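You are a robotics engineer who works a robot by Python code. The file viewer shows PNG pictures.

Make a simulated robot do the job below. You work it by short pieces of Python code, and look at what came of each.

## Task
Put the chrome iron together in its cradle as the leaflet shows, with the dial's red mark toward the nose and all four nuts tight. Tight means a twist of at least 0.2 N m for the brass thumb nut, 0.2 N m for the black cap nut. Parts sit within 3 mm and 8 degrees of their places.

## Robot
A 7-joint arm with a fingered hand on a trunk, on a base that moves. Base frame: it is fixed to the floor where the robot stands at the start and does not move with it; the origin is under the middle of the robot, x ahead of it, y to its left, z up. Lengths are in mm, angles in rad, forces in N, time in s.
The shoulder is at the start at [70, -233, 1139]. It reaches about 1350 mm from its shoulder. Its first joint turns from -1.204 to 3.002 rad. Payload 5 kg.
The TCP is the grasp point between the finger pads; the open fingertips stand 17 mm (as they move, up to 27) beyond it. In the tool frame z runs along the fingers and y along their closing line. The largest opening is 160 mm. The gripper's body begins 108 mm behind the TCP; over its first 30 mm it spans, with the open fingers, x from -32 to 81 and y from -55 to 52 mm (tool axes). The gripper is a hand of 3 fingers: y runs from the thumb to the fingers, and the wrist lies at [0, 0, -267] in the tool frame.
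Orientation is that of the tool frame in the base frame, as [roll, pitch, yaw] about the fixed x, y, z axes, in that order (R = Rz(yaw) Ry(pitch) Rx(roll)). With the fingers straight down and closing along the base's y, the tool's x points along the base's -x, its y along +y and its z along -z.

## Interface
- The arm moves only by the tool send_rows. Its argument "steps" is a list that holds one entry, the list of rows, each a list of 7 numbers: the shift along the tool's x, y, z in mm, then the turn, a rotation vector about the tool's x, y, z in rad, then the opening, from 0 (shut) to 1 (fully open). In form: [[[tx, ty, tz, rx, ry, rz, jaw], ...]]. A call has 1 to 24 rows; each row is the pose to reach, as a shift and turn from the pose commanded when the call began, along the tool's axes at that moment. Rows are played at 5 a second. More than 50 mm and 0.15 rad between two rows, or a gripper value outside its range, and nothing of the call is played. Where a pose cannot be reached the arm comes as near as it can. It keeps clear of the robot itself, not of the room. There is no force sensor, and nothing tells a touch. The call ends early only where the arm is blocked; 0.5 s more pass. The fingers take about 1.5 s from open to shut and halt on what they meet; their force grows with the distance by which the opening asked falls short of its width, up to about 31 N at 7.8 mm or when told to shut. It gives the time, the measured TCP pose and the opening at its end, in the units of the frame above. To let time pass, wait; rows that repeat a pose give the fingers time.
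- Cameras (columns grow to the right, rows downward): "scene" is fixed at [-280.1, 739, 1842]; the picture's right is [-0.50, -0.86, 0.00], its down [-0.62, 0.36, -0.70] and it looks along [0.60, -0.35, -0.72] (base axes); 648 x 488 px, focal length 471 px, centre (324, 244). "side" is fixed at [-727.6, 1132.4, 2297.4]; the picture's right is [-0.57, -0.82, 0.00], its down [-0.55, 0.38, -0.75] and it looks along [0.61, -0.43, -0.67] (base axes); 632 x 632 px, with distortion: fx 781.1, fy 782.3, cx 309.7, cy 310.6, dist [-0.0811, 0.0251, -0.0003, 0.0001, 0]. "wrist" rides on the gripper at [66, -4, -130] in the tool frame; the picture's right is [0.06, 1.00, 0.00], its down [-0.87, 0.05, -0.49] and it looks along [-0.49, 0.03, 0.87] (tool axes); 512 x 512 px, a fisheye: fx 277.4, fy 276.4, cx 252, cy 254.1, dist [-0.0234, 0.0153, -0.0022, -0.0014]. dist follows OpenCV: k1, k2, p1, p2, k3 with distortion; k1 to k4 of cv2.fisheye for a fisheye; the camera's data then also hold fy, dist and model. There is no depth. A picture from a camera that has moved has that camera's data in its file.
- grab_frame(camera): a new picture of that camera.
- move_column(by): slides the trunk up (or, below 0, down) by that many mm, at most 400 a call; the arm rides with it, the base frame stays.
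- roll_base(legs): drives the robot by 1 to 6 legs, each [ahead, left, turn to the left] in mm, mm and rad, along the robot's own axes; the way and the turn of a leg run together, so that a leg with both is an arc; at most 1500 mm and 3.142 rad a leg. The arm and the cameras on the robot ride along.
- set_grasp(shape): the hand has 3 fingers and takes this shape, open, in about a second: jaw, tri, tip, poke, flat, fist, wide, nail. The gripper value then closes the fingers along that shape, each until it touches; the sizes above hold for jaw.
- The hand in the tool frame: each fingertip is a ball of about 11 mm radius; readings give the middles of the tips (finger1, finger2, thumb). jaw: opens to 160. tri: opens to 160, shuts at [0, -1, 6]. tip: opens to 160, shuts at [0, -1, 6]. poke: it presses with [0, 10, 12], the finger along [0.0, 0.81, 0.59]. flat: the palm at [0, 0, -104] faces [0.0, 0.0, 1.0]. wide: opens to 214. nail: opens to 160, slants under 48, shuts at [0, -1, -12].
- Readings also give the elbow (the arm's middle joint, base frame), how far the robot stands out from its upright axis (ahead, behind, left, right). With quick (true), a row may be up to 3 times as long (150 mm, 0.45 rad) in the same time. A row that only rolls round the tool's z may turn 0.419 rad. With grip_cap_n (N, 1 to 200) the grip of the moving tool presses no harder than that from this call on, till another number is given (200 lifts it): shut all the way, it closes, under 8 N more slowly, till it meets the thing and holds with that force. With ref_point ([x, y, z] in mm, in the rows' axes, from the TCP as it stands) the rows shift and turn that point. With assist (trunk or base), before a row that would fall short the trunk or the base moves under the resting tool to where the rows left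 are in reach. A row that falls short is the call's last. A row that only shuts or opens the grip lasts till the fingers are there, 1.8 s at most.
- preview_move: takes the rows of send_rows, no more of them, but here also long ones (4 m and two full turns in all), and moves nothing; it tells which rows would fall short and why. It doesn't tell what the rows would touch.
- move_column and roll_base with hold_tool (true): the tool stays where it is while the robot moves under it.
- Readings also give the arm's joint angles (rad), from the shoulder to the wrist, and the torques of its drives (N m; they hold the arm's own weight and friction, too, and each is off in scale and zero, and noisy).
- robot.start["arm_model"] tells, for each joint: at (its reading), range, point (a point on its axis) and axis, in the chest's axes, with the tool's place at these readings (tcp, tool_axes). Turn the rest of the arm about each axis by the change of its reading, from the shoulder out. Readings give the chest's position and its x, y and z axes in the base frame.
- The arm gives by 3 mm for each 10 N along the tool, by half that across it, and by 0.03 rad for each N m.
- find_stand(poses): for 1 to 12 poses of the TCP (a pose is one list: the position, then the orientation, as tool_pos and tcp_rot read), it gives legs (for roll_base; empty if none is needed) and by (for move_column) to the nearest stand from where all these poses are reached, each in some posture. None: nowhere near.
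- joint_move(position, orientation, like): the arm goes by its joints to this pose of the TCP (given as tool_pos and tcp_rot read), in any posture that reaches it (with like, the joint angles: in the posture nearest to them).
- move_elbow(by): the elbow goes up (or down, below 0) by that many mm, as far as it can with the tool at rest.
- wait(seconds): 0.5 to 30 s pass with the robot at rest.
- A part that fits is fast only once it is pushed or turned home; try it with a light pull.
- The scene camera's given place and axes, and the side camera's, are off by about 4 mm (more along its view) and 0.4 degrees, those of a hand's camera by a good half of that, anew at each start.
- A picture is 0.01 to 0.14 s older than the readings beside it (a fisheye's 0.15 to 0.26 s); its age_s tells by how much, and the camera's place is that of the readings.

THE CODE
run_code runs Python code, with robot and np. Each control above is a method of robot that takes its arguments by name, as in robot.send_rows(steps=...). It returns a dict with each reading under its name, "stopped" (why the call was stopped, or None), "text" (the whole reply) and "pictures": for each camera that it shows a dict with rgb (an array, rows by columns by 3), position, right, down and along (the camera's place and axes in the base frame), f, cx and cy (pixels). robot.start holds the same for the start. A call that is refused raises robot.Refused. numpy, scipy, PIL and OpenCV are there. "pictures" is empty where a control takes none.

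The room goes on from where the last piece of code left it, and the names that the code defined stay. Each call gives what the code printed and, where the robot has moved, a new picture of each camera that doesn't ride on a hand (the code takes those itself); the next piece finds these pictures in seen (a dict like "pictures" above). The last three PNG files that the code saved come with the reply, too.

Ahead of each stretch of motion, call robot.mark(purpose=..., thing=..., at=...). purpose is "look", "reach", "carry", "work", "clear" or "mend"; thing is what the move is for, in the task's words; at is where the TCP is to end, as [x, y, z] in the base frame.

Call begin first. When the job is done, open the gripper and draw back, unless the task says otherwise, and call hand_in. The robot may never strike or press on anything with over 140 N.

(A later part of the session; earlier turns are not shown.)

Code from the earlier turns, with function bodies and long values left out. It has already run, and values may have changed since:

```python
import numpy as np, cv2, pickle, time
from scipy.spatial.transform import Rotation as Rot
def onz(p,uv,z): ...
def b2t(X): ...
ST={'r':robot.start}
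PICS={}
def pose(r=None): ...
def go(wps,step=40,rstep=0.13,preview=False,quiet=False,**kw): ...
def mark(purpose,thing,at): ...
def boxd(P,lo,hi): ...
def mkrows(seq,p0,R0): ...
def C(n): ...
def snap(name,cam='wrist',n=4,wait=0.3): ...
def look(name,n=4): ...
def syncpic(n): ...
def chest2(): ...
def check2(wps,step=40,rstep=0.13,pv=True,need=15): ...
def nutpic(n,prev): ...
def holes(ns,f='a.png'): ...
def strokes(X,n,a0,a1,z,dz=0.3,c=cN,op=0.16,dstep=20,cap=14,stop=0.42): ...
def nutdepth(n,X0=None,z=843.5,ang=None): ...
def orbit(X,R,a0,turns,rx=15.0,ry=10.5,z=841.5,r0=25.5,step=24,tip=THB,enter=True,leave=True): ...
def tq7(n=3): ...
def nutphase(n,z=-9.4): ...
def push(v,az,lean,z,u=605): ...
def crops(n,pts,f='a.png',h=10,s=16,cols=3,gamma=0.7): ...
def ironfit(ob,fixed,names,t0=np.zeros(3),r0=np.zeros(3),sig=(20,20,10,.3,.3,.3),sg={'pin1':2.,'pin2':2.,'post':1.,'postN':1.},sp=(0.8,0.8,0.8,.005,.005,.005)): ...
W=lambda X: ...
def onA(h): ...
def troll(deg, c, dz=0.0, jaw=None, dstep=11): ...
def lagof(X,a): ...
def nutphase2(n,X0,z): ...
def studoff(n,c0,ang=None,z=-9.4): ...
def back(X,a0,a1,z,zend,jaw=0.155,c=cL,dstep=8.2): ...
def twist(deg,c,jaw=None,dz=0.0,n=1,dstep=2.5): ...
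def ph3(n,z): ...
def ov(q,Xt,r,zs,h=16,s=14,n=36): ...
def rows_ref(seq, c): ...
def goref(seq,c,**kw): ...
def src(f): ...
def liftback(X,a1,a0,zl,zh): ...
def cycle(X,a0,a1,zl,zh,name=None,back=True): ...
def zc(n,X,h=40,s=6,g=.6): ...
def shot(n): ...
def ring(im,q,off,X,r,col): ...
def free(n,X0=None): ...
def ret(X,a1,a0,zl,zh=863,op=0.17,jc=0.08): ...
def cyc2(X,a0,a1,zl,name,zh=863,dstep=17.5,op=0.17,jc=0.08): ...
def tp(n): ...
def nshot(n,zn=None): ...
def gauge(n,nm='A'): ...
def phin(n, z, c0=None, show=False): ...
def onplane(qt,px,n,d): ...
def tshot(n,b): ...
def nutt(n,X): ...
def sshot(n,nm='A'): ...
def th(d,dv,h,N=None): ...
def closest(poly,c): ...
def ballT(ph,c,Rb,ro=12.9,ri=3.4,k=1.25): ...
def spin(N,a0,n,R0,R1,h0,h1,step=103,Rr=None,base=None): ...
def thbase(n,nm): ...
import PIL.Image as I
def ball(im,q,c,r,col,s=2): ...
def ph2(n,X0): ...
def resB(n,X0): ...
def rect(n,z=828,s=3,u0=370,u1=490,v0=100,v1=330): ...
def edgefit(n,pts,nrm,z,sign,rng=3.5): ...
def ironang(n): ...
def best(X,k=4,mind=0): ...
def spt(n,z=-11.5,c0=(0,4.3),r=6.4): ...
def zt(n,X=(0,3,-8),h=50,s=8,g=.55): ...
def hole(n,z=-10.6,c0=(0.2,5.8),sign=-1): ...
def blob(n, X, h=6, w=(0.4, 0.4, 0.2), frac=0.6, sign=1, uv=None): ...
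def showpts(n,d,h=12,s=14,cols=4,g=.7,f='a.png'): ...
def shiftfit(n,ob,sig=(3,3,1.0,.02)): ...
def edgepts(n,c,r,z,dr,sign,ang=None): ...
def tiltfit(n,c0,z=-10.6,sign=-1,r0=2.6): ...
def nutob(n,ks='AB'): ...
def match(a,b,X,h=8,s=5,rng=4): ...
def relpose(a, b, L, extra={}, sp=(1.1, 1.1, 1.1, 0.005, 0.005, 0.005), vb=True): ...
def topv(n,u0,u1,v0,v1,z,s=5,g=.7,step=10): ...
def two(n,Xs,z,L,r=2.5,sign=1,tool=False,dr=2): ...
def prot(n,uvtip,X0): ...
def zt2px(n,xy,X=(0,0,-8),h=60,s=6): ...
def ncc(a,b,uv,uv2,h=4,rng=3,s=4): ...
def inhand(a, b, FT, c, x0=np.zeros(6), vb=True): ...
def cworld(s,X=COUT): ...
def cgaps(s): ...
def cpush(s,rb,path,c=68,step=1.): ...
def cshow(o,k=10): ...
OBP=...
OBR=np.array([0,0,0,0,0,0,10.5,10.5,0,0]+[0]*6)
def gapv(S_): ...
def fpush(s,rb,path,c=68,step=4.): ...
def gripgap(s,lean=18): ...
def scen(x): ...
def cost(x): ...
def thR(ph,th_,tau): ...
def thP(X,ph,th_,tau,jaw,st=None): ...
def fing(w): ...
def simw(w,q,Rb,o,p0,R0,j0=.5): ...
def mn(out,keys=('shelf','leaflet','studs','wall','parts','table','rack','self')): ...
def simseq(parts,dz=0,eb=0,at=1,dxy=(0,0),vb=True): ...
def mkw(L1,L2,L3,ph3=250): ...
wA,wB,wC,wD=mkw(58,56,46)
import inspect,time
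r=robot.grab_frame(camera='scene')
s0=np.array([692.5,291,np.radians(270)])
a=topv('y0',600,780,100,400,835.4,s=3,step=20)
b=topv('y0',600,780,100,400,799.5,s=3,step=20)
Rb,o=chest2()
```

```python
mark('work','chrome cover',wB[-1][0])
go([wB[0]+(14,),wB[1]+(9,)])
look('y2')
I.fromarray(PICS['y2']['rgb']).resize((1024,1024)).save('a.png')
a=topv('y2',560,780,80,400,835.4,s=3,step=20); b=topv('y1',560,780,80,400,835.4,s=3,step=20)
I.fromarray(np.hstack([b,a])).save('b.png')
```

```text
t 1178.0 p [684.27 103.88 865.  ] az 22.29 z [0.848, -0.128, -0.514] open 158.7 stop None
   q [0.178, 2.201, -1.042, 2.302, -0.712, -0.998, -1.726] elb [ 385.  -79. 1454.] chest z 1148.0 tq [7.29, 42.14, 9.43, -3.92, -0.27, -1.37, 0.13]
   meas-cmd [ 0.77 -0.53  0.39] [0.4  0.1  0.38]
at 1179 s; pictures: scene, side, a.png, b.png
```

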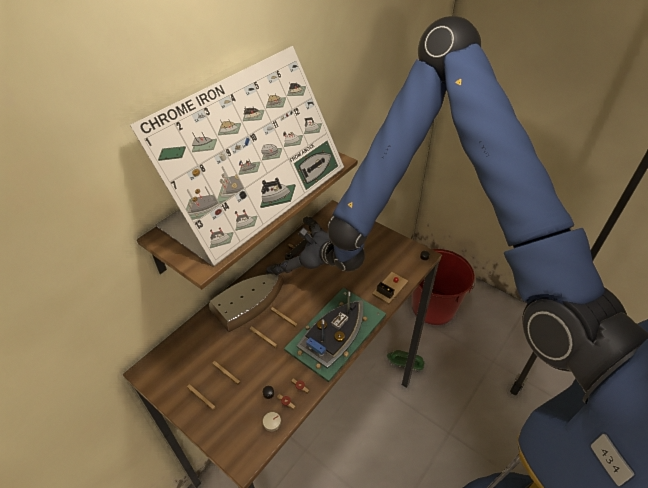

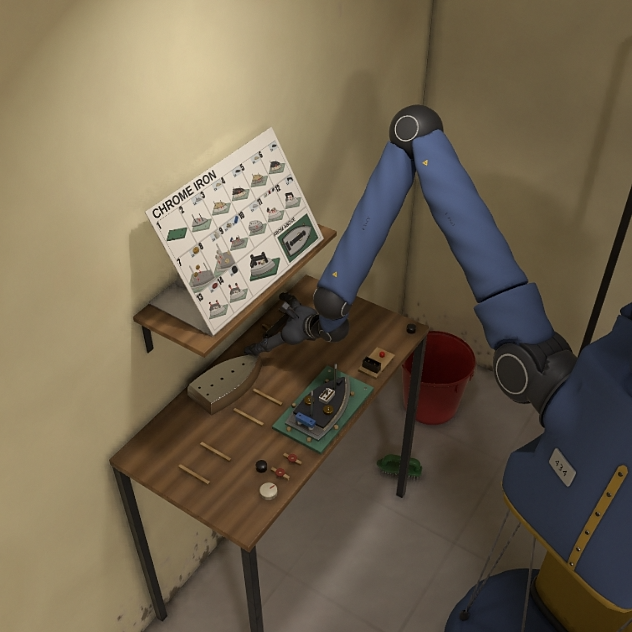

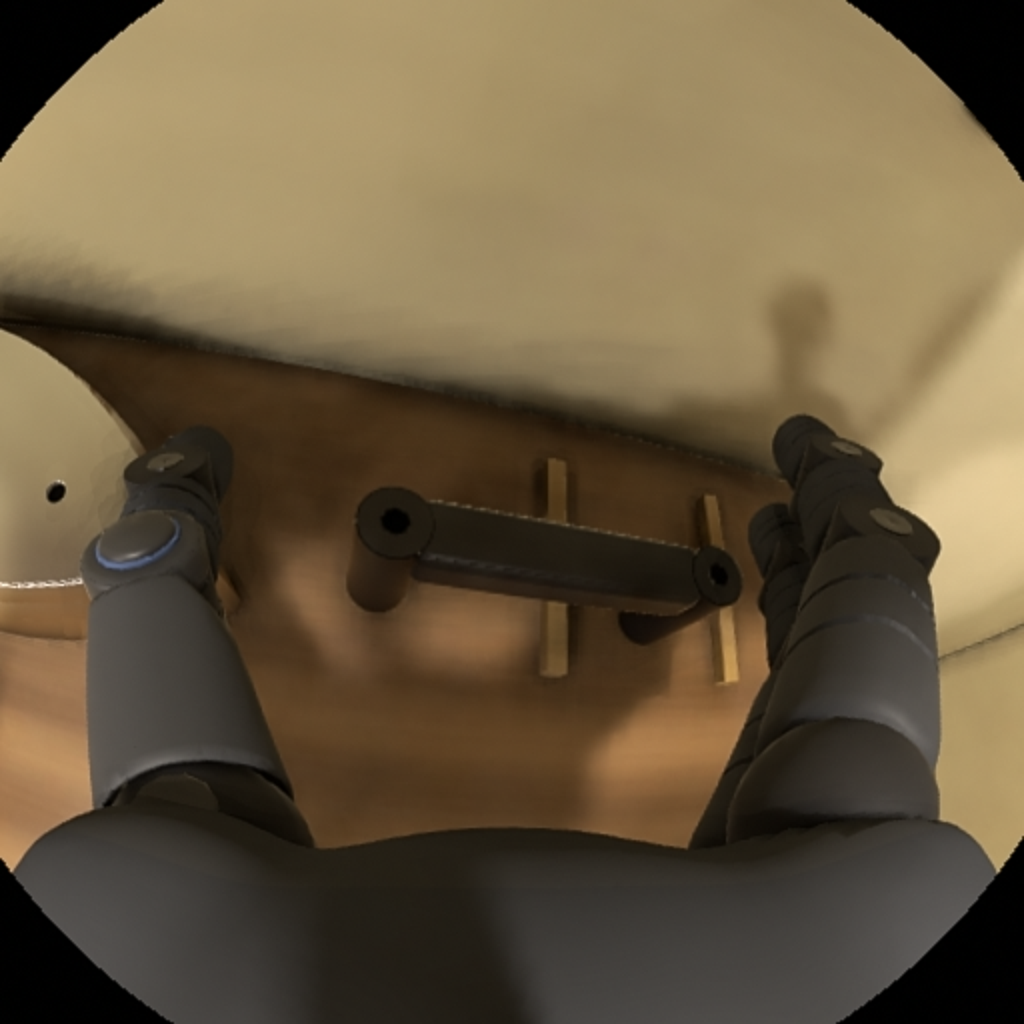

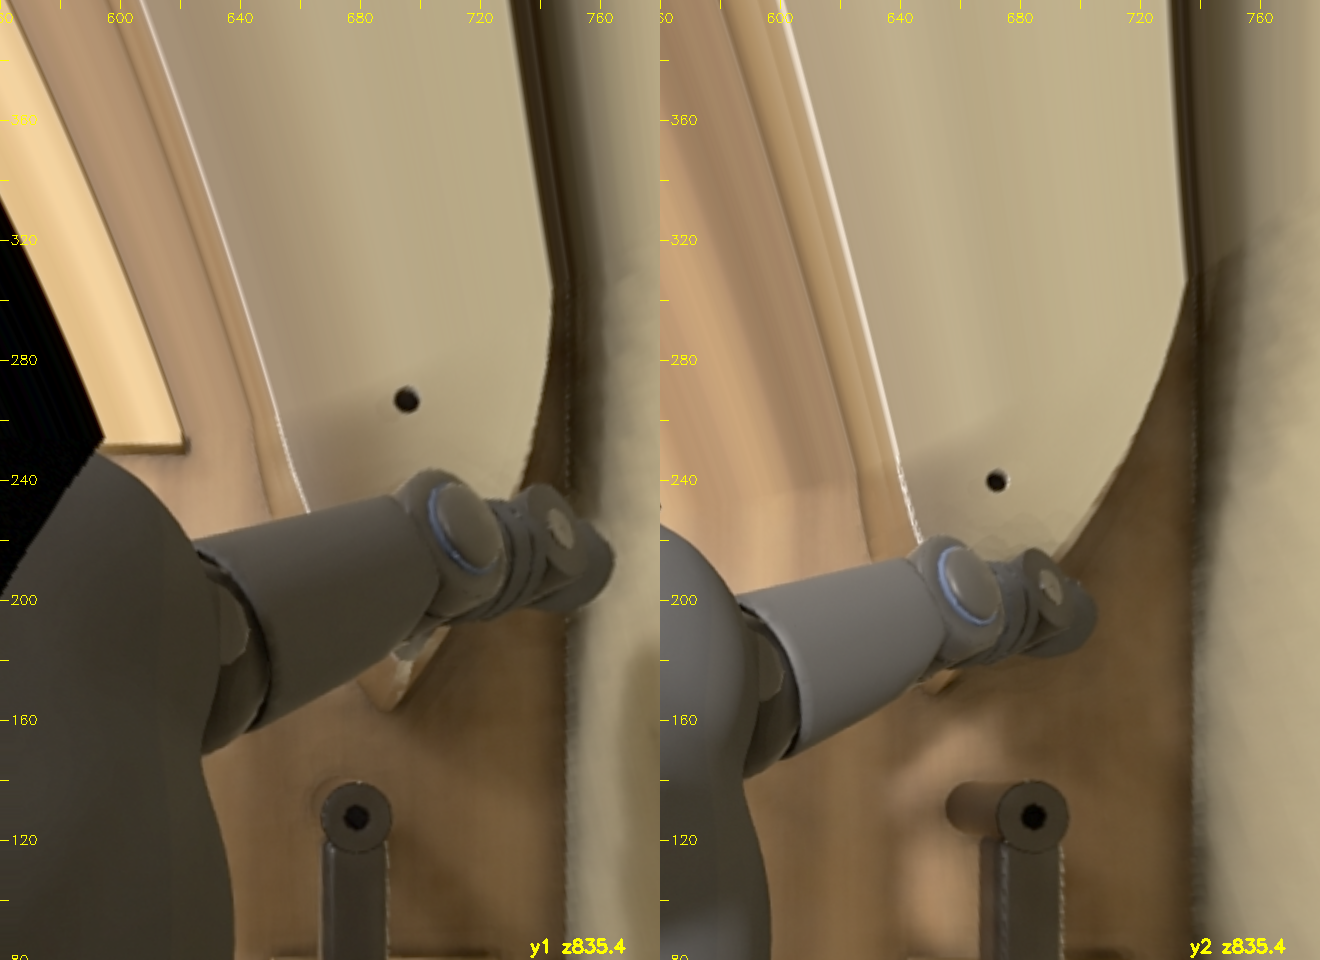

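```python
snap('cs1','scene',n=6,wait=0); snap('cd1','side',n=6,wait=0)
a=topv('cs1',560,780,80,420,835.4,s=3,step=20); b=topv('cd1',560,780,80,420,835.4,s=3,step=20)
I.fromarray(np.hstack([a,b])).save('a.png')
print([k for k in PICS if PICS[k]['rgb'].shape[1]==648])
```

```text
['S0', 'Snow', 's0', 'fs0', 'gs', 'sk3', 's28', 'cs1']
at 1179 s; pictures: a.png
```

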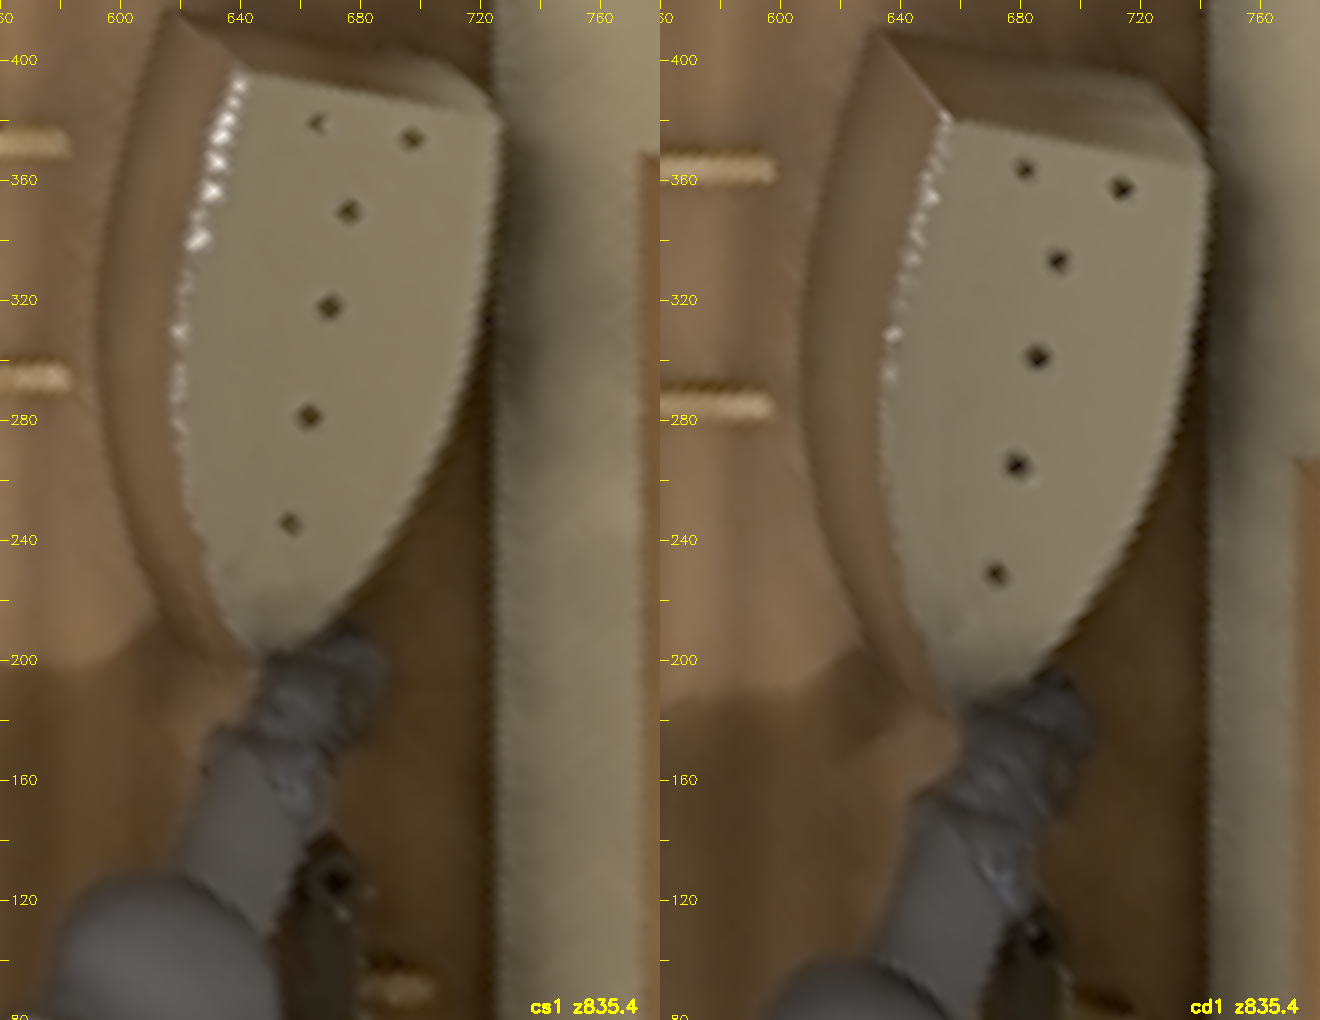

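```python
HB=np.array([[60,0],[24,0],[-12.7,0],[-46,0],[-73,16],[-73,-16]],float)
def holes_of(n,s,off=(0,0),h=3.5,z=835.4):
    out=[]
    for X in cworld(s,HB):
        try:
            u=blob(n,[X[0]+off[0],X[1]+off[1],z],h=h,sign=-1); out.append(np.ravel(onz(C(n),u,z))[:2])
        except Exception as e: out.append([np.nan,np.nan])
    return np.array(out)
def rigid(H,k=None):
    k=np.arange(6) if k is None else np.array(k); A=HB[k]; B_=H[k]; a=A-A.mean(0); b=B_-B_.mean(0)
    th_=np.arctan2((a[:,0]*b[:,1]-a[:,1]*b[:,0]).sum(),(a*b).sum())%(2*np.pi); c,n=np.cos(th_),np.sin(th_); t=B_.mean(0)-A.mean(0)@np.array([[c,n],[-n,c]])
    s=np.r_[t,th_]; return s,np.round(np.linalg.norm(cworld(s,A)-B_,axis=1),1)
s0=np.array([695,291,np.radians(270)])
print('y0',holes_of('y0',s0,h=6).round(1))
for n in ('S0','s28'):
    H=holes_of(n,s0,off=(-15,11)); print(n,H.round(1),rigid(H))
side=[k for k in PICS if PICS[k]['rgb'].shape[1]==632]; print(side)
for n in side[:-1][-2:]:
    H=holes_of(n,s0,off=(0,-9)); print(n,H.round(1),rigid(H))
sg=np.array([668,305,np.radians(259)])
H=holes_of('cs1',sg); print(H.round(1),rigid(H))
sg=np.array([684,288,np.radians(259)])
H=holes_of('cd1',sg); print(H.round(1),rigid(H))
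```

```text
y0 [[694.6 231. ]
 [694.9 266.9]
 [694.9 304. ]
 [695.  337. ]
 [711.2 364.3]
 [679.3 364.2]]
S0 [[680.2 236.8]
 [679.7 273.3]
 [679.6 310.5]
 [679.8 343.3]
 [695.2 370.4]
 [662.8 371.3]] (array([679.67, 297.49,   4.72]), array([0.7, 0.2, 0.3, 0.5, 0.2, 1. ]))
s28 [[680.2 236.8]
 [679.7 273.3]
 [679.5 310.5]
 [679.8 343.3]
 [695.2 370.4]
 [663.  370.6]] (array([679.7 , 297.38,   4.72]), array([0.5, 0.2, 0.5, 0.4, 0.1, 0.4]))
['D0', 'd0', 'fd0', 'gd', 'dk3', 'd28', 'cd1']
dk3 [[696.2 220.1]
 [695.7 256.2]
 [695.5 293.7]
 [695.5 327.1]
 [712.1 353.6]
 [679.6 354. ]] (array([695.79, 280.67,   4.71]), array([0.7, 0.5, 0.4, 0.5, 0.5, 0.4]))
d28 [[696.2 220.1]
 [695.7 256.2]
 [695.5 293.7]
 [695.5 327.1]
 [712.1 353.6]
 [679.6 354. ]] (array([695.78, 280.67,   4.71]), array([0.7, 0.5, 0.4, 0.5, 0.5, 0.4]))
[[656.4 245.6]
 [663.1 281.2]
 [669.7 317.5]
 [676.2 349.6]
 [697.3 373.7]
 [665.2 379.2]] (array([667.57, 304.71,   4.52]), array([0.2, 0.1, 0.4, 0.3, 0.4, 0.3]))
[[672.  228.8]
 [678.7 264.7]
 [685.9 300.7]
 [692.5 333.1]
 [713.7 357. ]
 [681.7 363.4]] (array([683.55, 288.21,   4.52]), array([0.5, 0.2, 0.1, 0.3, 0.5, 0.5]))
at 1179 s; pictures: none, as the robot has not moved
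```

```python
OFFS={'scene':np.array([15.2,-6.4]),'side':np.array([-0.9,10.3])}
def coverpose(tag,sg,k=None,h=4.5):
    res=[]
    for cam in ('scene','side'):
        n=tag+cam; 
        if n not in PICS: snap(n,cam,n=5,wait=0)
        s=np.array(sg,float)
        for it in range(2):
            H=holes_of(n,s,off=-OFFS[cam],h=h if it==0 else 3.5)+OFFS[cam]; s,e=rigid(H,k)
        print(cam,s[:2].round(1),round(np.degrees(s[2]),1),e); res.append(s)
    return np.mean(res,0)
s1=coverpose('y2',[682.7,298.4,4.52])
print(OBP,OBR,cgaps(s1))
from scipy.optimize import minimize
def plan(s,yb,npts=7,cone=24,goal=(580,128),x0=None,c=68,vb=True,L=29,wh=1.0):
    rb=np.array([-90.,yb]); p0=cworld(s,[rb])[0]
    def mk(x):
        pts=[];p=p0.copy()
        for a in x[:-1]:
            p=p+x[-1]*np.array([np.cos(a),np.sin(a)]); pts.append(p)
        return np.array(pts)
    def cost(x):
        o_=fpush(s,rb,mk(x),c=c,step=5.); g=gapv(o_[:,:3]); gg=gripgap(o_[-1,:3])
        return np.log(np.exp(-g[3:]/2.).sum())*2+0.05*(np.clip(np.abs(o_[:,5])-cone,0,None)**2).mean()*10+0.3*(np.clip(12-gg,0,None)**2).sum()*.1+1.5*(np.diff(x[:-1])**2).sum()
    if x0 is None: x0=np.r_[np.radians(np.linspace(272,232,npts)),L]
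    r_=minimize(cost,x0,method='Nelder-Mead',options=dict(maxfev=900,xatol=1e-3,fatol=1e-3,initial_simplex=np.vstack([x0]+[x0+np.eye(len(x0))[i]*(0.12 if i<len(x0)-1 else 2) for i in range(len(x0))])))
    o_=fpush(s,rb,mk(r_.x),c=c); g=gapv(o_[:,:3])
    if vb: print('yb',yb,'cost',round(r_.fun,2),'gaps',g.min(0).round(1),'cone',o_[:,5].min().round(),o_[:,5].max().round(),'end',o_[-1,:2].round(),np.degrees(o_[-1,2]).round(),'grip',gripgap(o_[-1,:3]).round(),'\n   path',p0.round(),mk(r_.x).round().tolist())
    return r_.x,p0,mk(r_.x),o_
t0=time.time()
for yb in (0,10,20): plan(s1,yb)
print(time.time()-t0)
```

```text
scene [682.8 298.3] 259.3 [0.2 0.1 0.4 0.3 0.4 0.3]
side [682.7 298.5] 258.9 [0.5 0.2 0.1 0.3 0.5 0.5]
[[614. 269.]
 [614. 277.]
 [590. 269.]
 [560. 269.]
 [524. 269.]
 [614. 349.]
 [675. 127.]
 [675.  21.]
 [648.  67.]
 [648. -14.]
 [500.  97.]
 [500. 110.]
 [500. 125.]
 [500. 140.]
 [500. 160.]
 [500. 190.]] [ 0.   0.   0.   0.   0.   0.  10.5 10.5  0.   0.   0.   0.   0.   0.   0.   0. ] {'stick': 11.927289087791312, 'handle': 39.833582287766646, 'cradle': 125.86187831869813, 'wall': np.float64(18.13808894744625), 'spare': 109.95120998963587}
yb 0 cost 8.29 gaps [ 12.4  11.9  36.3  66.3 102.2  21.9  39.8 144.9 110.  190.5 174.8 169.3 163.8 158.1 150.4 140.2  18.1] cone -12.0 20.0 end [683. 298.] 259.0 grip [120.  92.  21. 178. -11.] 
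   path [700. 387.] [[700.0, 387.0], [700.0, 387.0], [700.0, 387.0], [700.0, 387.0], [700.0, 387.0], [700.0, 387.0], [700.0, 387.0]]
yb 10 cost 15.41 gaps [  5.6   8.9  27.5  54.6  86.9  23.5   6.1  96.6  53.9 125.9  90.   89.4  88.4  87.3  86.7  88.2   7.6] cone -2.0 21.0 end [654. 211.] 241.0 grip [ 17.  70.  11.  74. -11.] 
   path [710. 385.] [[714.0, 371.0], [722.0, 358.0], [720.0, 343.0], [718.0, 328.0], [713.0, 314.0], [709.0, 299.0], [707.0, 284.0]]
yb 20 cost 5.95 gaps [  1.5   3.8  24.   47.5  74.   21.9   9.1  87.   45.  110.2  -2.1   1.1   5.5  10.9  20.3  37.2  18.7] cone -7.0 4.0 end [580. 141.] 225.0 grip [11. 11. 64. 15.  7.] 
   path [719. 383.] [[716.0, 353.0], [719.0, 323.0], [718.0, 293.0], [708.0, 265.0], [692.0, 239.0], [675.0, 215.0], [658.0, 190.0]]
7.625022649765015
at 1179 s; pictures: none, as the robot has not moved
```

```python
def gripbest(s):
    return max([(gripgap(s,l).min(),l) for l in (18,24,30)])
def plan2(s,yb,x0,cone=24,c=68,vb=True,mf=1200,stickbonus=0):
    rb=np.array([-90.,yb]); p0=cworld(s,[rb])[0]
    def mk(x):
        a=x[:-1]; return p0+np.cumsum(abs(x[-1])*np.c_[np.cos(a),np.sin(a)],0)
    def cost(x):
        pts=mk(x); o_=fpush(s,rb,pts,c=c,step=6.); g=gapv(o_[:,:3]); g[:,:6]+=stickbonus; gg=gripbest(o_[-1,:3])[0]
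        return np.log(np.exp(-g/1.5).sum())*1.5+0.5*(np.clip(np.abs(o_[:,5])-cone,0,None)**2).mean()+1.0*max(0,10-gg)+1.5*(np.diff(x[:-1])**2).sum()+np.clip(pts[:,0]-740,0,None).sum()
    x=np.array(x0,float)
    for rep in range(2):
        r_=minimize(cost,x,method='Nelder-Mead',options=dict(maxfev=mf//2,xatol=1e-3,fatol=1e-3,initial_simplex=np.vstack([x]+[x+np.eye(len(x))[i]*(0.12 if i<len(x)-1 else 1.5) for i in range(len(x))]))); x=r_.x
    o_=fpush(s,rb,mk(x),c=c); g=gapv(o_[:,:3]).min(0)
    if vb: print('yb',yb,'cost',round(r_.fun,2),'stick',g[:6].min().round(1),'handle',g[6].round(1),'cradle',g[10:16].min().round(1),'wall',g[-1].round(1),'cone',o_[:,5].min().round(),o_[:,5].max().round(),'end',o_[-1,:2].round(),np.degrees(o_[-1,2]).round(),'grip',np.round(gripbest(o_[-1,:3]),1),'\n   path',p0.round(),mk(x).round().tolist())
    return x,p0,mk(x),o_
t0=time.time(); RES={}
for yb in (0,15,30,42):
    for nm,x0 in (('a',np.r_[np.radians([265,272,270,255,240,235,232]),30]),('b',np.r_[np.radians([272,278,272,262,255,245,225]),28])):
        RES[yb,nm]=plan2(s1,yb,x0)
print(time.time()-t0)
```

```text
yb 0 cost -1.14 stick 5.8 handle 1.9 cradle 105.3 wall 7.5 cone -11.0 23.0 end [665. 226.] 253.0 grip [10. 30.] 
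   path [700. 387.] [[706.0, 377.0], [711.0, 366.0], [712.0, 354.0], [711.0, 342.0], [707.0, 331.0], [700.0, 321.0], [692.0, 312.0]]
yb 0 cost -1.15 stick 7.0 handle 2.4 cradle 103.2 wall 6.1 cone -11.0 24.0 end [664. 223.] 250.0 grip [10. 30.] 
   path [700. 387.] [[707.0, 376.0], [712.0, 365.0], [714.0, 352.0], [714.0, 340.0], [711.0, 327.0], [704.0, 317.0], [694.0, 308.0]]
yb 15 cost 0.67 stick 4.3 handle 5.1 cradle 1.4 wall 14.4 cone -6.0 10.0 end [579. 130.] 226.0 grip [10. 30.] 
   path [715. 384.] [[715.0, 353.0], [721.0, 322.0], [719.0, 290.0], [705.0, 262.0], [687.0, 237.0], [668.0, 211.0], [652.0, 184.0]]
yb 15 cost 0.42 stick 4.7 handle 6.4 cradle 1.4 wall 13.6 cone -7.0 8.0 end [579. 130.] 226.0 grip [10. 30.] 
   path [715. 384.] [[718.0, 353.0], [722.0, 322.0], [718.0, 291.0], [703.0, 263.0], [685.0, 238.0], [667.0, 212.0], [652.0, 184.0]]
yb 30 cost 8.86 stick -3.2 handle 20.5 cradle -7.8 wall 18.8 cone -10.0 3.0 end [592. 175.] 213.0 grip [10. 30.] 
   path [729. 381.] [[726.0, 354.0], [726.0, 326.0], [726.0, 299.0], [721.0, 272.0], [711.0, 247.0], [698.0, 222.0], [684.0, 199.0]]
yb 30 cost 7.59 stick -2.7 handle 10.5 cradle -6.2 wall 18.9 cone -11.0 13.0 end [601. 177.] 204.0 grip [10. 30.] 
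   path [729. 381.] [[724.0, 353.0], [727.0, 324.0], [727.0, 296.0], [723.0, 267.0], [717.0, 239.0], [707.0, 212.0], [696.0, 186.0]]
yb 42 cost 27.52 stick -6.9 handle 17.7 cradle 2.8 wall 19.3 cone -18.0 25.0 end [616. 200.] 191.0 grip [-7.2 30. ] 
   path [741. 379.] [[733.0, 350.0], [739.0, 321.0], [740.0, 291.0], [740.0, 261.0], [736.0, 231.0], [726.0, 202.0], [712.0, 176.0]]
yb 42 cost 27.54 stick -7.0 handle 18.3 cradle 2.3 wall 19.2 cone -18.0 25.0 end [614. 200.] 192.0 grip [-7.2 30. ] 
   path [741. 379.] [[733.0, 350.0], [739.0, 320.0], [740.0, 291.0], [740.0, 261.0], [735.0, 231.0], [724.0, 203.0], [710.0, 177.0]]
34.863646268844604
at 1179 s; pictures: none, as the robot has not moved
```

```python
def handpts(p,R,jaw):
    y=11.6+80*jaw*.985; pts=[]
    for x,sg in((15,1),(-15,1),(0,-1)):
        for yy,z,r in((y,5.5,11),(y-8,22,1),(y+3,-16,13),(y*.85+15,-54,15),(y*.45+25,-85,16)): pts.append([x,sg*yy,z,r])
    pts=np.array(pts); return p+pts[:,:3]@R.T,pts[:,3]
def hgap(w):
    X,r=handpts(*w[:3]); return (boxd(X,[664.5,10,799],[687,138,850])-r).min().round(), (768-X[:,0]-r).min().round(), (X[:10,2]-r[:10]).min().round()
def pushw(pts,o_,z=820):
    out=[]
    for Q in pts:
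        i=np.argmin(np.hypot(o_[:,3]-Q[0],o_[:,4]-Q[1])); th_=o_[i,2]; B_=Q-11*np.array([np.cos(th_),np.sin(th_)])
        ph=np.interp(B_[1],[197,235,270,322,400],[250,250,252,256,260]); L=np.interp(B_[1],[197,235,270,400],[46,51,56,56])
        out.append(thP((B_[0],B_[1],z),ph,L,22,.6))
    return out
x,p0,pts,o_=RES[15,'b']
B0=p0-19*np.array([np.cos(s1[2]),np.sin(s1[2])]); print(B0)
wC=[thP((691,192,866),270,58,15,1.,18),thP((712,305,868),264,58,18,.8),thP((B0[0],B0[1],866),260,56,22,.6),thP((B0[0],B0[1],820),260,56,22,.6,20)]
wD=pushw(pts,o_)
for w in wC+wD: print(w[0].round(),hgap(w))
syncpic('y2'); Rb,o=chest2()
print(check2(wC)); print(check2(wC+wD,pv=False))
```

```text
[718.12 402.59]
[687. 105. 892.] (np.float64(39.0), np.float64(54.0), np.float64(889.0))
[700. 236. 894.] (np.float64(46.0), np.float64(42.0), np.float64(890.0))
[705. 351. 891.] (np.float64(150.0), np.float64(37.0), np.float64(886.0))
[705. 351. 845.] (np.float64(143.0), np.float64(37.0), np.float64(840.0))
[706. 312. 845.] (np.float64(105.0), np.float64(35.0), np.float64(840.0))
[710. 281. 845.] (np.float64(74.0), np.float64(30.0), np.float64(840.0))
[705. 250. 845.] (np.float64(44.0), np.float64(33.0), np.float64(840.0))
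[689. 222. 845.] (np.float64(17.0), np.float64(47.0), np.float64(840.0))
[669. 198. 845.] (np.float64(6.0), np.float64(66.0), np.float64(840.0))
[652. 172. 845.] (np.float64(11.0), np.float64(83.0), np.float64(839.0))
[638. 144. 845.] (np.float64(20.0), np.float64(97.0), np.float64(839.0))
Traceback (most recent call last):
  File "code493", line 21, in <module>
    print(check2(wC)); print(check2(wC+wD,pv=False))
          ~~~~~~^^^^
  File "code491", line 16, in plan
    rb=np.array([-90.,yb]); p0=cworld(s,[rb])[0]
ValueError: setting an array element with a sequence. The requested array has an inhomogeneous shape after 1 dimensions. The detected shape was (2,) + inhomogeneous part.
at 1179 s; pictures: none, as the robot has not moved
```

```python
import gc,types,dis,linecache
print([ (f.__code__.co_filename) for f in gc.get_objects() if isinstance(f,types.FunctionType) and f.__name__=='plan'])
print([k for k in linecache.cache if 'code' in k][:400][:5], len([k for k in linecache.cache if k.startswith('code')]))
users=[k for k,f in globals().items() if isinstance(f,types.FunctionType) and 'plan' in f.__code__.co_names]; print(users)
dis.dis(go)
```

```text
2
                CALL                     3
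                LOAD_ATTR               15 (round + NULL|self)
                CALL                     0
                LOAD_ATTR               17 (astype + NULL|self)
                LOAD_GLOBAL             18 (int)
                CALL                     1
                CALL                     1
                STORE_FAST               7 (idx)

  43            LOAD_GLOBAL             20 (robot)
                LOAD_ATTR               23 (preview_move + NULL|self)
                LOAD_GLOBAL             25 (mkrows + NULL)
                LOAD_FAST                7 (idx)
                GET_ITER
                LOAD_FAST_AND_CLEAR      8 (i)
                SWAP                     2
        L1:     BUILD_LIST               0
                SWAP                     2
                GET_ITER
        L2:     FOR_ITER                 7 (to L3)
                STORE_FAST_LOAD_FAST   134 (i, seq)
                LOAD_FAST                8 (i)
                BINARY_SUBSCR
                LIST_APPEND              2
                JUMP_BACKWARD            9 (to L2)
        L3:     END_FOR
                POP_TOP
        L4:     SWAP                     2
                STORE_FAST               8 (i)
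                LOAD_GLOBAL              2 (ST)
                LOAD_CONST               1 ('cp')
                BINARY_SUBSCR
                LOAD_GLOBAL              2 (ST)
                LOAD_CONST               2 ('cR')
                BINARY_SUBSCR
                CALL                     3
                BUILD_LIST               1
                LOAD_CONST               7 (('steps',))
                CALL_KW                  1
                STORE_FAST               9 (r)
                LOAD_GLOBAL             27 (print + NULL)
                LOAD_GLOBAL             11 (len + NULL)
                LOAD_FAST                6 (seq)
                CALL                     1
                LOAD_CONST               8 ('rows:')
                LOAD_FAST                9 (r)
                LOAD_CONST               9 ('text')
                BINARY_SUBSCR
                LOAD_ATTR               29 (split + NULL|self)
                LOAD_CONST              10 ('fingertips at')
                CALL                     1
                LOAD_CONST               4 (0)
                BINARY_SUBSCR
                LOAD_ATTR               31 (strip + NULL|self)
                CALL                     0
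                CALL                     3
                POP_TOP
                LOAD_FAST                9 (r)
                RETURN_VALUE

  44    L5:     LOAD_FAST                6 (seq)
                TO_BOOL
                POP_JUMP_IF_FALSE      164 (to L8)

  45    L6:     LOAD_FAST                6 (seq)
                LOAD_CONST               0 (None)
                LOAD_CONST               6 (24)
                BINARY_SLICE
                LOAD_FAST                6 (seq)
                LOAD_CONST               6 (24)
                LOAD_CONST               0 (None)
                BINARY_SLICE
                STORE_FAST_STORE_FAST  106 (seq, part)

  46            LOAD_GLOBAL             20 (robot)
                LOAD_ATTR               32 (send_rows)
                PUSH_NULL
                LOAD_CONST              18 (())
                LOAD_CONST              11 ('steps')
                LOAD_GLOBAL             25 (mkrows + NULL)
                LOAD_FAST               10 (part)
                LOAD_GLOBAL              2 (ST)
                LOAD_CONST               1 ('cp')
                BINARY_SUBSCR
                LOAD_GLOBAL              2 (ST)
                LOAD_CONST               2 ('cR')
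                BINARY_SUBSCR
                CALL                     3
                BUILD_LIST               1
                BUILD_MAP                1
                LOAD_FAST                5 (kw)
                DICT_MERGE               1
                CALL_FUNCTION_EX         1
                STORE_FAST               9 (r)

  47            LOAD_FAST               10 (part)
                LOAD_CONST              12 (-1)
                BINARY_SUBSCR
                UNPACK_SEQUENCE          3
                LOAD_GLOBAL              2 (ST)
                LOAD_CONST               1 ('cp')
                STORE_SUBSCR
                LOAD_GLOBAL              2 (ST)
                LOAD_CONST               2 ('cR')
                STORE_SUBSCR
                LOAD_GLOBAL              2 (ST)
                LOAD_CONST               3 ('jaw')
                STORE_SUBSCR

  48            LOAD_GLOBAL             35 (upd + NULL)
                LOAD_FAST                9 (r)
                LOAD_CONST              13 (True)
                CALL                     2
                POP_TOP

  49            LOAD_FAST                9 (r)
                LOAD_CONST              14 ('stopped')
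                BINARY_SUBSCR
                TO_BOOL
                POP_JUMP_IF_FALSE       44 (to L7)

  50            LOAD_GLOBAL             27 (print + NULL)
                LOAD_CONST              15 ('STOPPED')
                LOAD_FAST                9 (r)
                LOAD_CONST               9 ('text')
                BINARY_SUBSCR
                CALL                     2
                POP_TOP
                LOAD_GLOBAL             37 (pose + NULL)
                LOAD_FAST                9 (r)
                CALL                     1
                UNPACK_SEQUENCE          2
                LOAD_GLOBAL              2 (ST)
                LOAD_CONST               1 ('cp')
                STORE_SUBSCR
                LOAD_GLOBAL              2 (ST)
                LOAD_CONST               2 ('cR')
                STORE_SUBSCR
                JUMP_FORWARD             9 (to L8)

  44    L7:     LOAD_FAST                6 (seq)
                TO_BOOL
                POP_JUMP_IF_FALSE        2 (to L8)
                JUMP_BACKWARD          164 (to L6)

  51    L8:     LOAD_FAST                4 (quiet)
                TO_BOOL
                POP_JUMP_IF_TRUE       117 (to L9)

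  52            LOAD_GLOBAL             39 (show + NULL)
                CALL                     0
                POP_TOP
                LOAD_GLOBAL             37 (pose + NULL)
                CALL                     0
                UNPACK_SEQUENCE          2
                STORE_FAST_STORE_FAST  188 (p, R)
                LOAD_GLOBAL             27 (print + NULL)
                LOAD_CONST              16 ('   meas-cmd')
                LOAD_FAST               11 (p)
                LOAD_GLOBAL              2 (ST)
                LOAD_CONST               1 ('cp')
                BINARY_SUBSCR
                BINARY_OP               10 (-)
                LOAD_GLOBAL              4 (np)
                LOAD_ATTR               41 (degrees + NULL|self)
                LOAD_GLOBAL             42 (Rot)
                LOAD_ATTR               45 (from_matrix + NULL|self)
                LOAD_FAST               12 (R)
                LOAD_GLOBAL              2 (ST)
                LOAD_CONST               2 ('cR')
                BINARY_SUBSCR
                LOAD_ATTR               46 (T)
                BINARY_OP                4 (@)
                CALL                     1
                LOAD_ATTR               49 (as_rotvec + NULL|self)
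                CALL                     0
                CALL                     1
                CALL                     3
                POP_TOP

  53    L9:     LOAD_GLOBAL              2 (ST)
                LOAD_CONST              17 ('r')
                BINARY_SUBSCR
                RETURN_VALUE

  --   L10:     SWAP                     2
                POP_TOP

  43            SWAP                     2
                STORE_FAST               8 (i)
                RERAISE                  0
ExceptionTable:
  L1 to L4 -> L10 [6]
at 1179 s; pictures: none, as the robot has not moved
```

```python
print(users, [ (f.__code__.co_filename) for f in gc.get_objects() if isinstance(f,types.FunctionType) and f.__name__=='plan'])
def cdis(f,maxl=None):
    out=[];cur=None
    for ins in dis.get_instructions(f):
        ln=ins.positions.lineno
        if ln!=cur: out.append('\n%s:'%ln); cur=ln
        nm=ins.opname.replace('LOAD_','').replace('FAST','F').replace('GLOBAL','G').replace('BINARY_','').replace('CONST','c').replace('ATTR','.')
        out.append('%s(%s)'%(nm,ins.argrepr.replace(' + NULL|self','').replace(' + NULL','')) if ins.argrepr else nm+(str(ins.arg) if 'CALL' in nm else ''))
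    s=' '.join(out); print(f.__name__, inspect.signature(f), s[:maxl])
cdis(go,500); cdis(check2,1500); cdis(mkrows,1500); cdis(simw,1200)
```

```text
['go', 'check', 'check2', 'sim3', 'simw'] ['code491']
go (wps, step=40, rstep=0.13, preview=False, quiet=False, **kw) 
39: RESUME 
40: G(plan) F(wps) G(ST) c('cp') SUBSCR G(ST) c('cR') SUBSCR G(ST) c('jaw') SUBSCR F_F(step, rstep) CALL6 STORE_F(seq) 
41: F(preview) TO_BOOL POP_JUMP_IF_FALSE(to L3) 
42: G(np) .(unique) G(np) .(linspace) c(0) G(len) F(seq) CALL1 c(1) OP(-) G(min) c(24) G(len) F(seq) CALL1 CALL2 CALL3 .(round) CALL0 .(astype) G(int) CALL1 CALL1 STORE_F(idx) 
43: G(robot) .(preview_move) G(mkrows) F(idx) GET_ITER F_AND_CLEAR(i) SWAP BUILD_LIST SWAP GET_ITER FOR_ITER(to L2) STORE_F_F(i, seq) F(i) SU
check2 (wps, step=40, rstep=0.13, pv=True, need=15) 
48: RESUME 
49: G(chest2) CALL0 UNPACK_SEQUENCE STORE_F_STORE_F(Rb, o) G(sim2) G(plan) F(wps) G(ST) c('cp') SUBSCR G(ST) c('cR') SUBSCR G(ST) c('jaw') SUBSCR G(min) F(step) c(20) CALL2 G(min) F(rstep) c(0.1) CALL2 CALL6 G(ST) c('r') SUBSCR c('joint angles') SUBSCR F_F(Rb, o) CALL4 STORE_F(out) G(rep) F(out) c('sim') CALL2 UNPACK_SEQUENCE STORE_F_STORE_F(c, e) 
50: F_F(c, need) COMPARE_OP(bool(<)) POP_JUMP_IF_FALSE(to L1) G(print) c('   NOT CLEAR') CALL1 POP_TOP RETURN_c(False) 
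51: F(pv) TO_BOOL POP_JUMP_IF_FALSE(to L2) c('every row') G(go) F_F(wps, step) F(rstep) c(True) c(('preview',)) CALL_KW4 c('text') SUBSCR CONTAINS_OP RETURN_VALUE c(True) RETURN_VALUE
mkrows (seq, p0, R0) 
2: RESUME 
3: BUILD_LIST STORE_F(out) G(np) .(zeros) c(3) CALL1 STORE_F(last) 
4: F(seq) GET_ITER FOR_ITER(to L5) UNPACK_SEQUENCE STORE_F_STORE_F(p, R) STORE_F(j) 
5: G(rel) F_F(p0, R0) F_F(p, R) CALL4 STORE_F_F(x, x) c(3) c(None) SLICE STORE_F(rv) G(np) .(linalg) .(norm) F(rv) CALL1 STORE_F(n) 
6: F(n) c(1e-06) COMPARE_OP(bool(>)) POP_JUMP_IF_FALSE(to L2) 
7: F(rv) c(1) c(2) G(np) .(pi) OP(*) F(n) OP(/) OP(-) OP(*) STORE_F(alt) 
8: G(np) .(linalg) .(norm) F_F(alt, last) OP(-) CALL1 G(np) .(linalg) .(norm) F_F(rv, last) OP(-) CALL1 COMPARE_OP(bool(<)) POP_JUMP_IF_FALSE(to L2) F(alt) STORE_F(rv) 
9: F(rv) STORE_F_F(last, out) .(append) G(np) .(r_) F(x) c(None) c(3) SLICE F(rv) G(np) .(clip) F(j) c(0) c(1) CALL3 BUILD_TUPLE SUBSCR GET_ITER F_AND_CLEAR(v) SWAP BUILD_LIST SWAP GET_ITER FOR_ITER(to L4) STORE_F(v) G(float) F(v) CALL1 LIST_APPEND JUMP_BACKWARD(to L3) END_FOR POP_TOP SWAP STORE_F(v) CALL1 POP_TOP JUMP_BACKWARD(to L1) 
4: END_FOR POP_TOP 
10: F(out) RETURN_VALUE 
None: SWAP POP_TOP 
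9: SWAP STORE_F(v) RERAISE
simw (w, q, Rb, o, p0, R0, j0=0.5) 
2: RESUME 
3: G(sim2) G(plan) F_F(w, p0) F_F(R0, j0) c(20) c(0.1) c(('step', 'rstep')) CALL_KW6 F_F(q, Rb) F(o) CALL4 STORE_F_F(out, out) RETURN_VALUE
at 1179 s; pictures: none, as the robot has not moved
```

```python
def plan(wps,p0,R0,j0,step=40,rstep=0.13):
    seq=[]; p0=np.array(p0,float)
    for w in wps:
        p=np.array(w[0],float) if w[0] is not None else p0; R=w[1] if w[1] is not None else R0; j=w[2] if len(w)>2 and w[2] is not None else j0; st=w[3] if len(w)>3 else step
        rv=Rot.from_matrix(R0.T@R).as_rotvec(); n=int(max(1,np.ceil(np.linalg.norm(p-p0)/st-1e-6),np.ceil(np.linalg.norm(rv)/rstep-1e-6)))
        for i in range(1,n+1):
            f=i/n; seq.append((p0+f*(p-p0),R0@Rot.from_rotvec(f*rv).as_matrix(),j0+f*(j-j0)))
        p0,R0,j0=p,R,j
    return seq
print(check2(wC)); print(check2(wC+wD,pv=False))
print(ST['cp'],ST['jaw'])
```

```text
sim q [-0.78  2.31  0.05  1.98 -1.42 -0.5  -1.04] elb [ 469.  242. 1384.] err 0.0 {'table': 69, 'shelf': 47, 'studs': 59, 'parts': 44, 'leaflet': 48} margin 0.02 j5
12 rows: every row is in reach
True
sim q [-0.32  2.16 -0.39  2.2  -1.4  -0.42 -1.03] elb [ 457.   64. 1416.] err 0.0 {'table': 69, 'wall': 86, 'shelf': 30, 'studs': 58, 'parts': 36, 'leaflet': 32} margin 0.02 j5
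True
[684.22 104.01 865.3 ] 1.0
at 1179 s; pictures: scene, side
```

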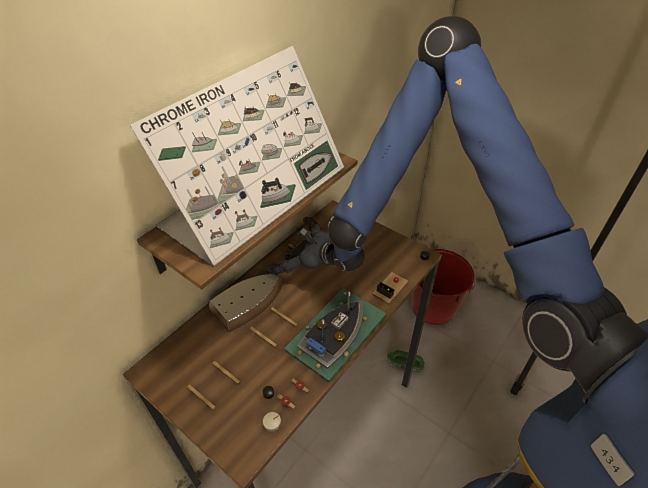

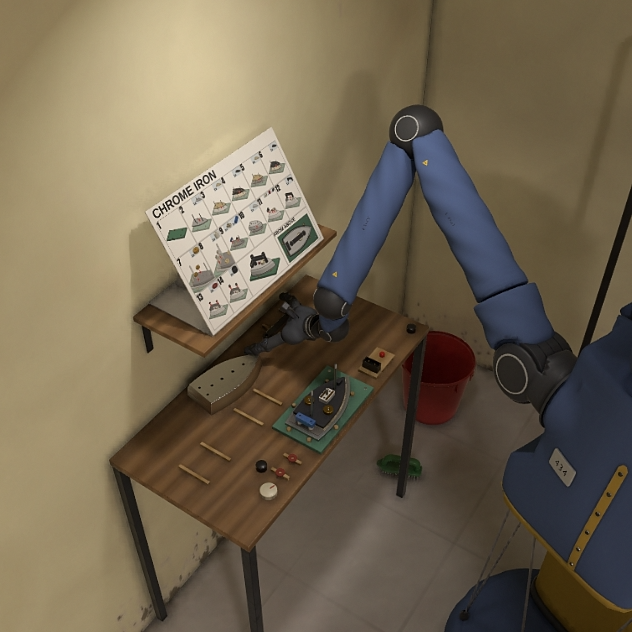

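```python
mark('reach','chrome cover',wC[-1][0])
go(wC,step=40)
look('y3')
s2=coverpose('y3',s1)
I.fromarray(PICS['y3']['rgb']).resize((1024,1024)).save('a.png')
a=topv('y3',600,780,200,440,835.4,s=3,step=20); b=topv('y3scene',580,760,200,440,835.4,s=3,step=20)
I.fromarray(np.hstack([a,b])).save('b.png')
```

```text
t 1182.4 p [704.3  350.74 843.1 ] az 19.02 z [0.782, -0.352, -0.514] open 95.3 stop None
   q [-0.785, 2.391, -0.031, 1.993, -1.323, -0.468, -1.002] elb [ 444.  275. 1408.] chest z 1147.4 tq [37.92, 24.69, 6.06, -4.98, -2.55, -0.93, 0.06]
   meas-cmd [-0.21  0.06 -1.7 ] [-0.   -0.32 -0.15]
scene [689.8 294.3] 256.0 [13.8 22.8 17.6  5.5  6.8  2.3]
side [695.8 296.4] 269.2 [12.7 18.   7.9  3.4  1.8 17.4]
at 1183 s; pictures: scene, side, a.png, b.png
```

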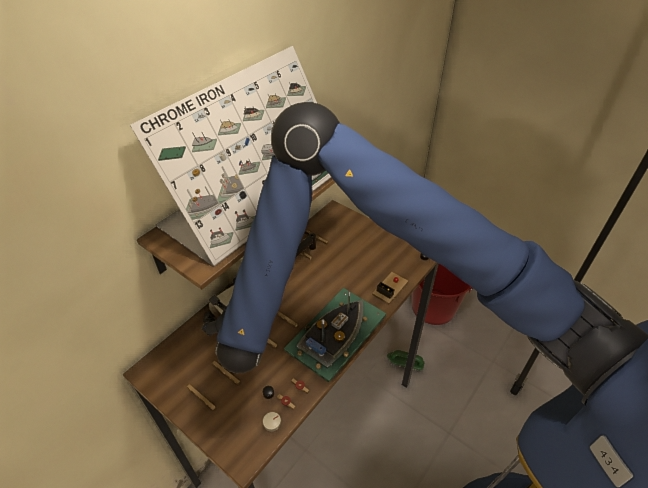

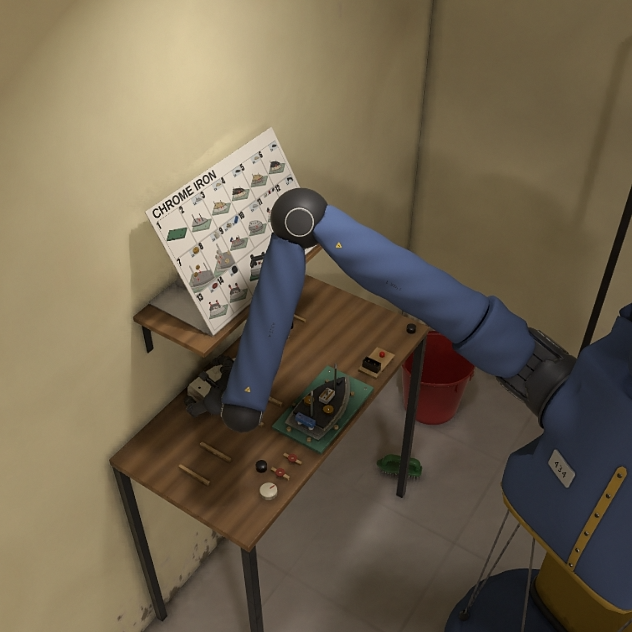

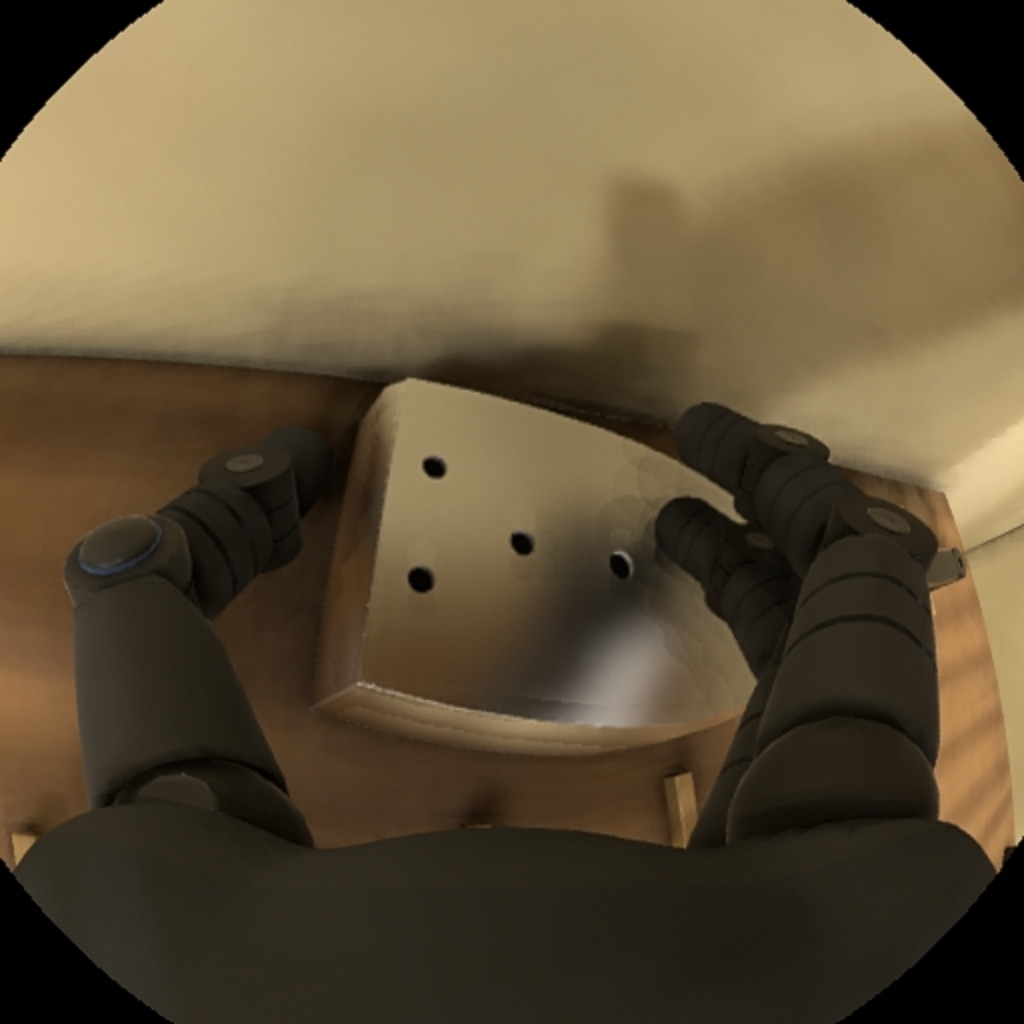

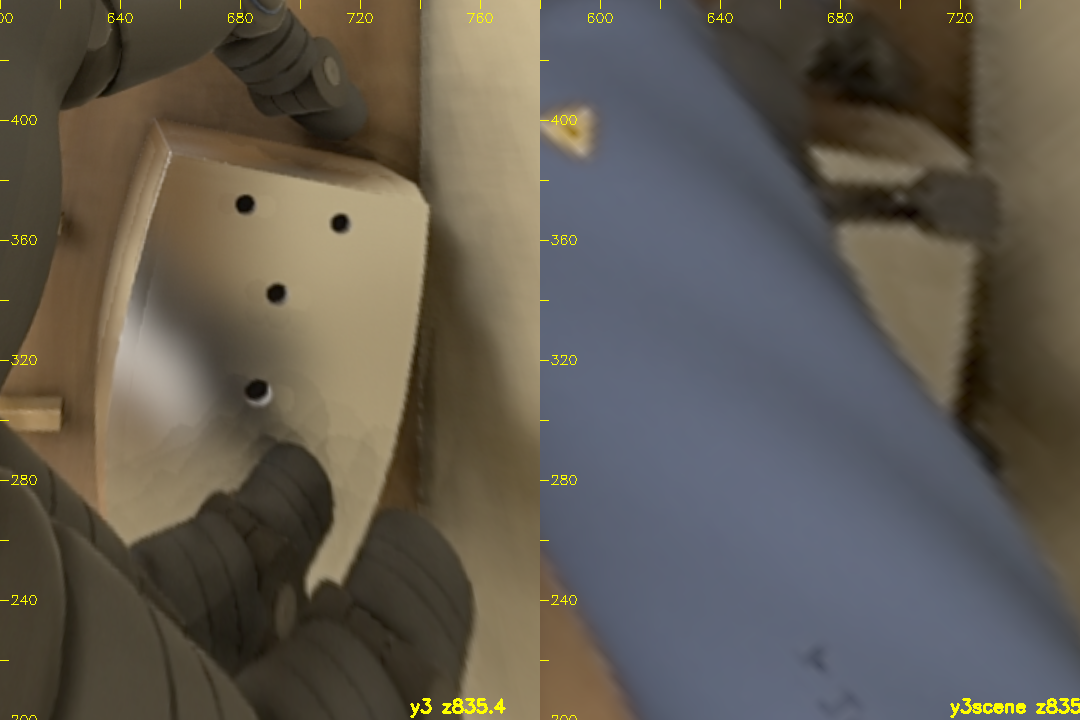

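```python
def coverw(n,sg,k=(2,3,4,5),h=9):
    s=np.array(sg,float)
    for it in range(3):
        H=holes_of(n,s,h=h if it==0 else 8); s,e=rigid(H,list(k))
    print(n,s[:2].round(1),round(np.degrees(s[2]),1),e,{k_:round(float(v),1) for k_,v in cgaps(s).items()}); return s
def body(s,X): 
    c,n=np.cos(s[2]),np.sin(s[2]); d=np.array(X)[:2]-s[:2]; return np.array([d[0]*c+d[1]*n,-d[0]*n+d[1]*c])
def thumbnow():
    return b2t(np.array(ST['r']['fingertips'][2])) if not isinstance(ST['r']['fingertips'],dict) else b2t(np.array(ST['r']['fingertips']['thumb']))
s2=coverw('y3',s1); print(thumbnow(),body(s2,thumbnow()))
wD=pushw(pts,o_,z=821.5)
mark('work','chrome cover',wD[-1][0])
go([w+(14,) for w in wD[:2]])
look('y4')
i=np.argmin(np.hypot(o_[:,3]-pts[1,0],o_[:,4]-pts[1,1])); print('pred',o_[i,:2].round(1),np.degrees(o_[i,2]).round(1))
s3=coverw('y4',o_[i,:3],h=12); print(thumbnow(),body(s3,thumbnow()))
I.fromarray(PICS['y4']['rgb']).resize((1024,1024)).save('a.png')
```

```text
y3 [683.  297.5] 259.3 [0.3 0.2 0.8 1. ] {'stick': 12.2, 'handle': 38.7, 'cradle': 126.2, 'wall': 18.2, 'spare': 109.1}
[-21.2  -56.03   4.4 ] [ 478.46 -626.  ]
t 1185.2 p [708.74 280.06 846.  ] az 15.47 z [0.758, -0.396, -0.518] open 96.4 stop None
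   q [-0.693, 2.323, -0.138, 2.039, -1.321, -0.499, -1.004] elb [ 452.  227. 1415.] chest z 1147.4 tq [32.75, 29.43, 6.38, -4.85, -2.71, -0.67, 0.2]
   meas-cmd [-0.87 -0.71 -0.3 ] [ 0.09 -0.05  0.01]
pred [670.3 246.4] 245.2
y4 [672.4 244.6] 246.4 [0.3 0.7 0.7 0.7] {'stick': 8.2, 'handle': 18.2, 'cradle': 109.5, 'wall': 12.8, 'spare': 66.0}
[-21.18 -54.32   4.5 ] [ 551.71 -515.84]
at 1186 s; pictures: scene, side, a.png
```

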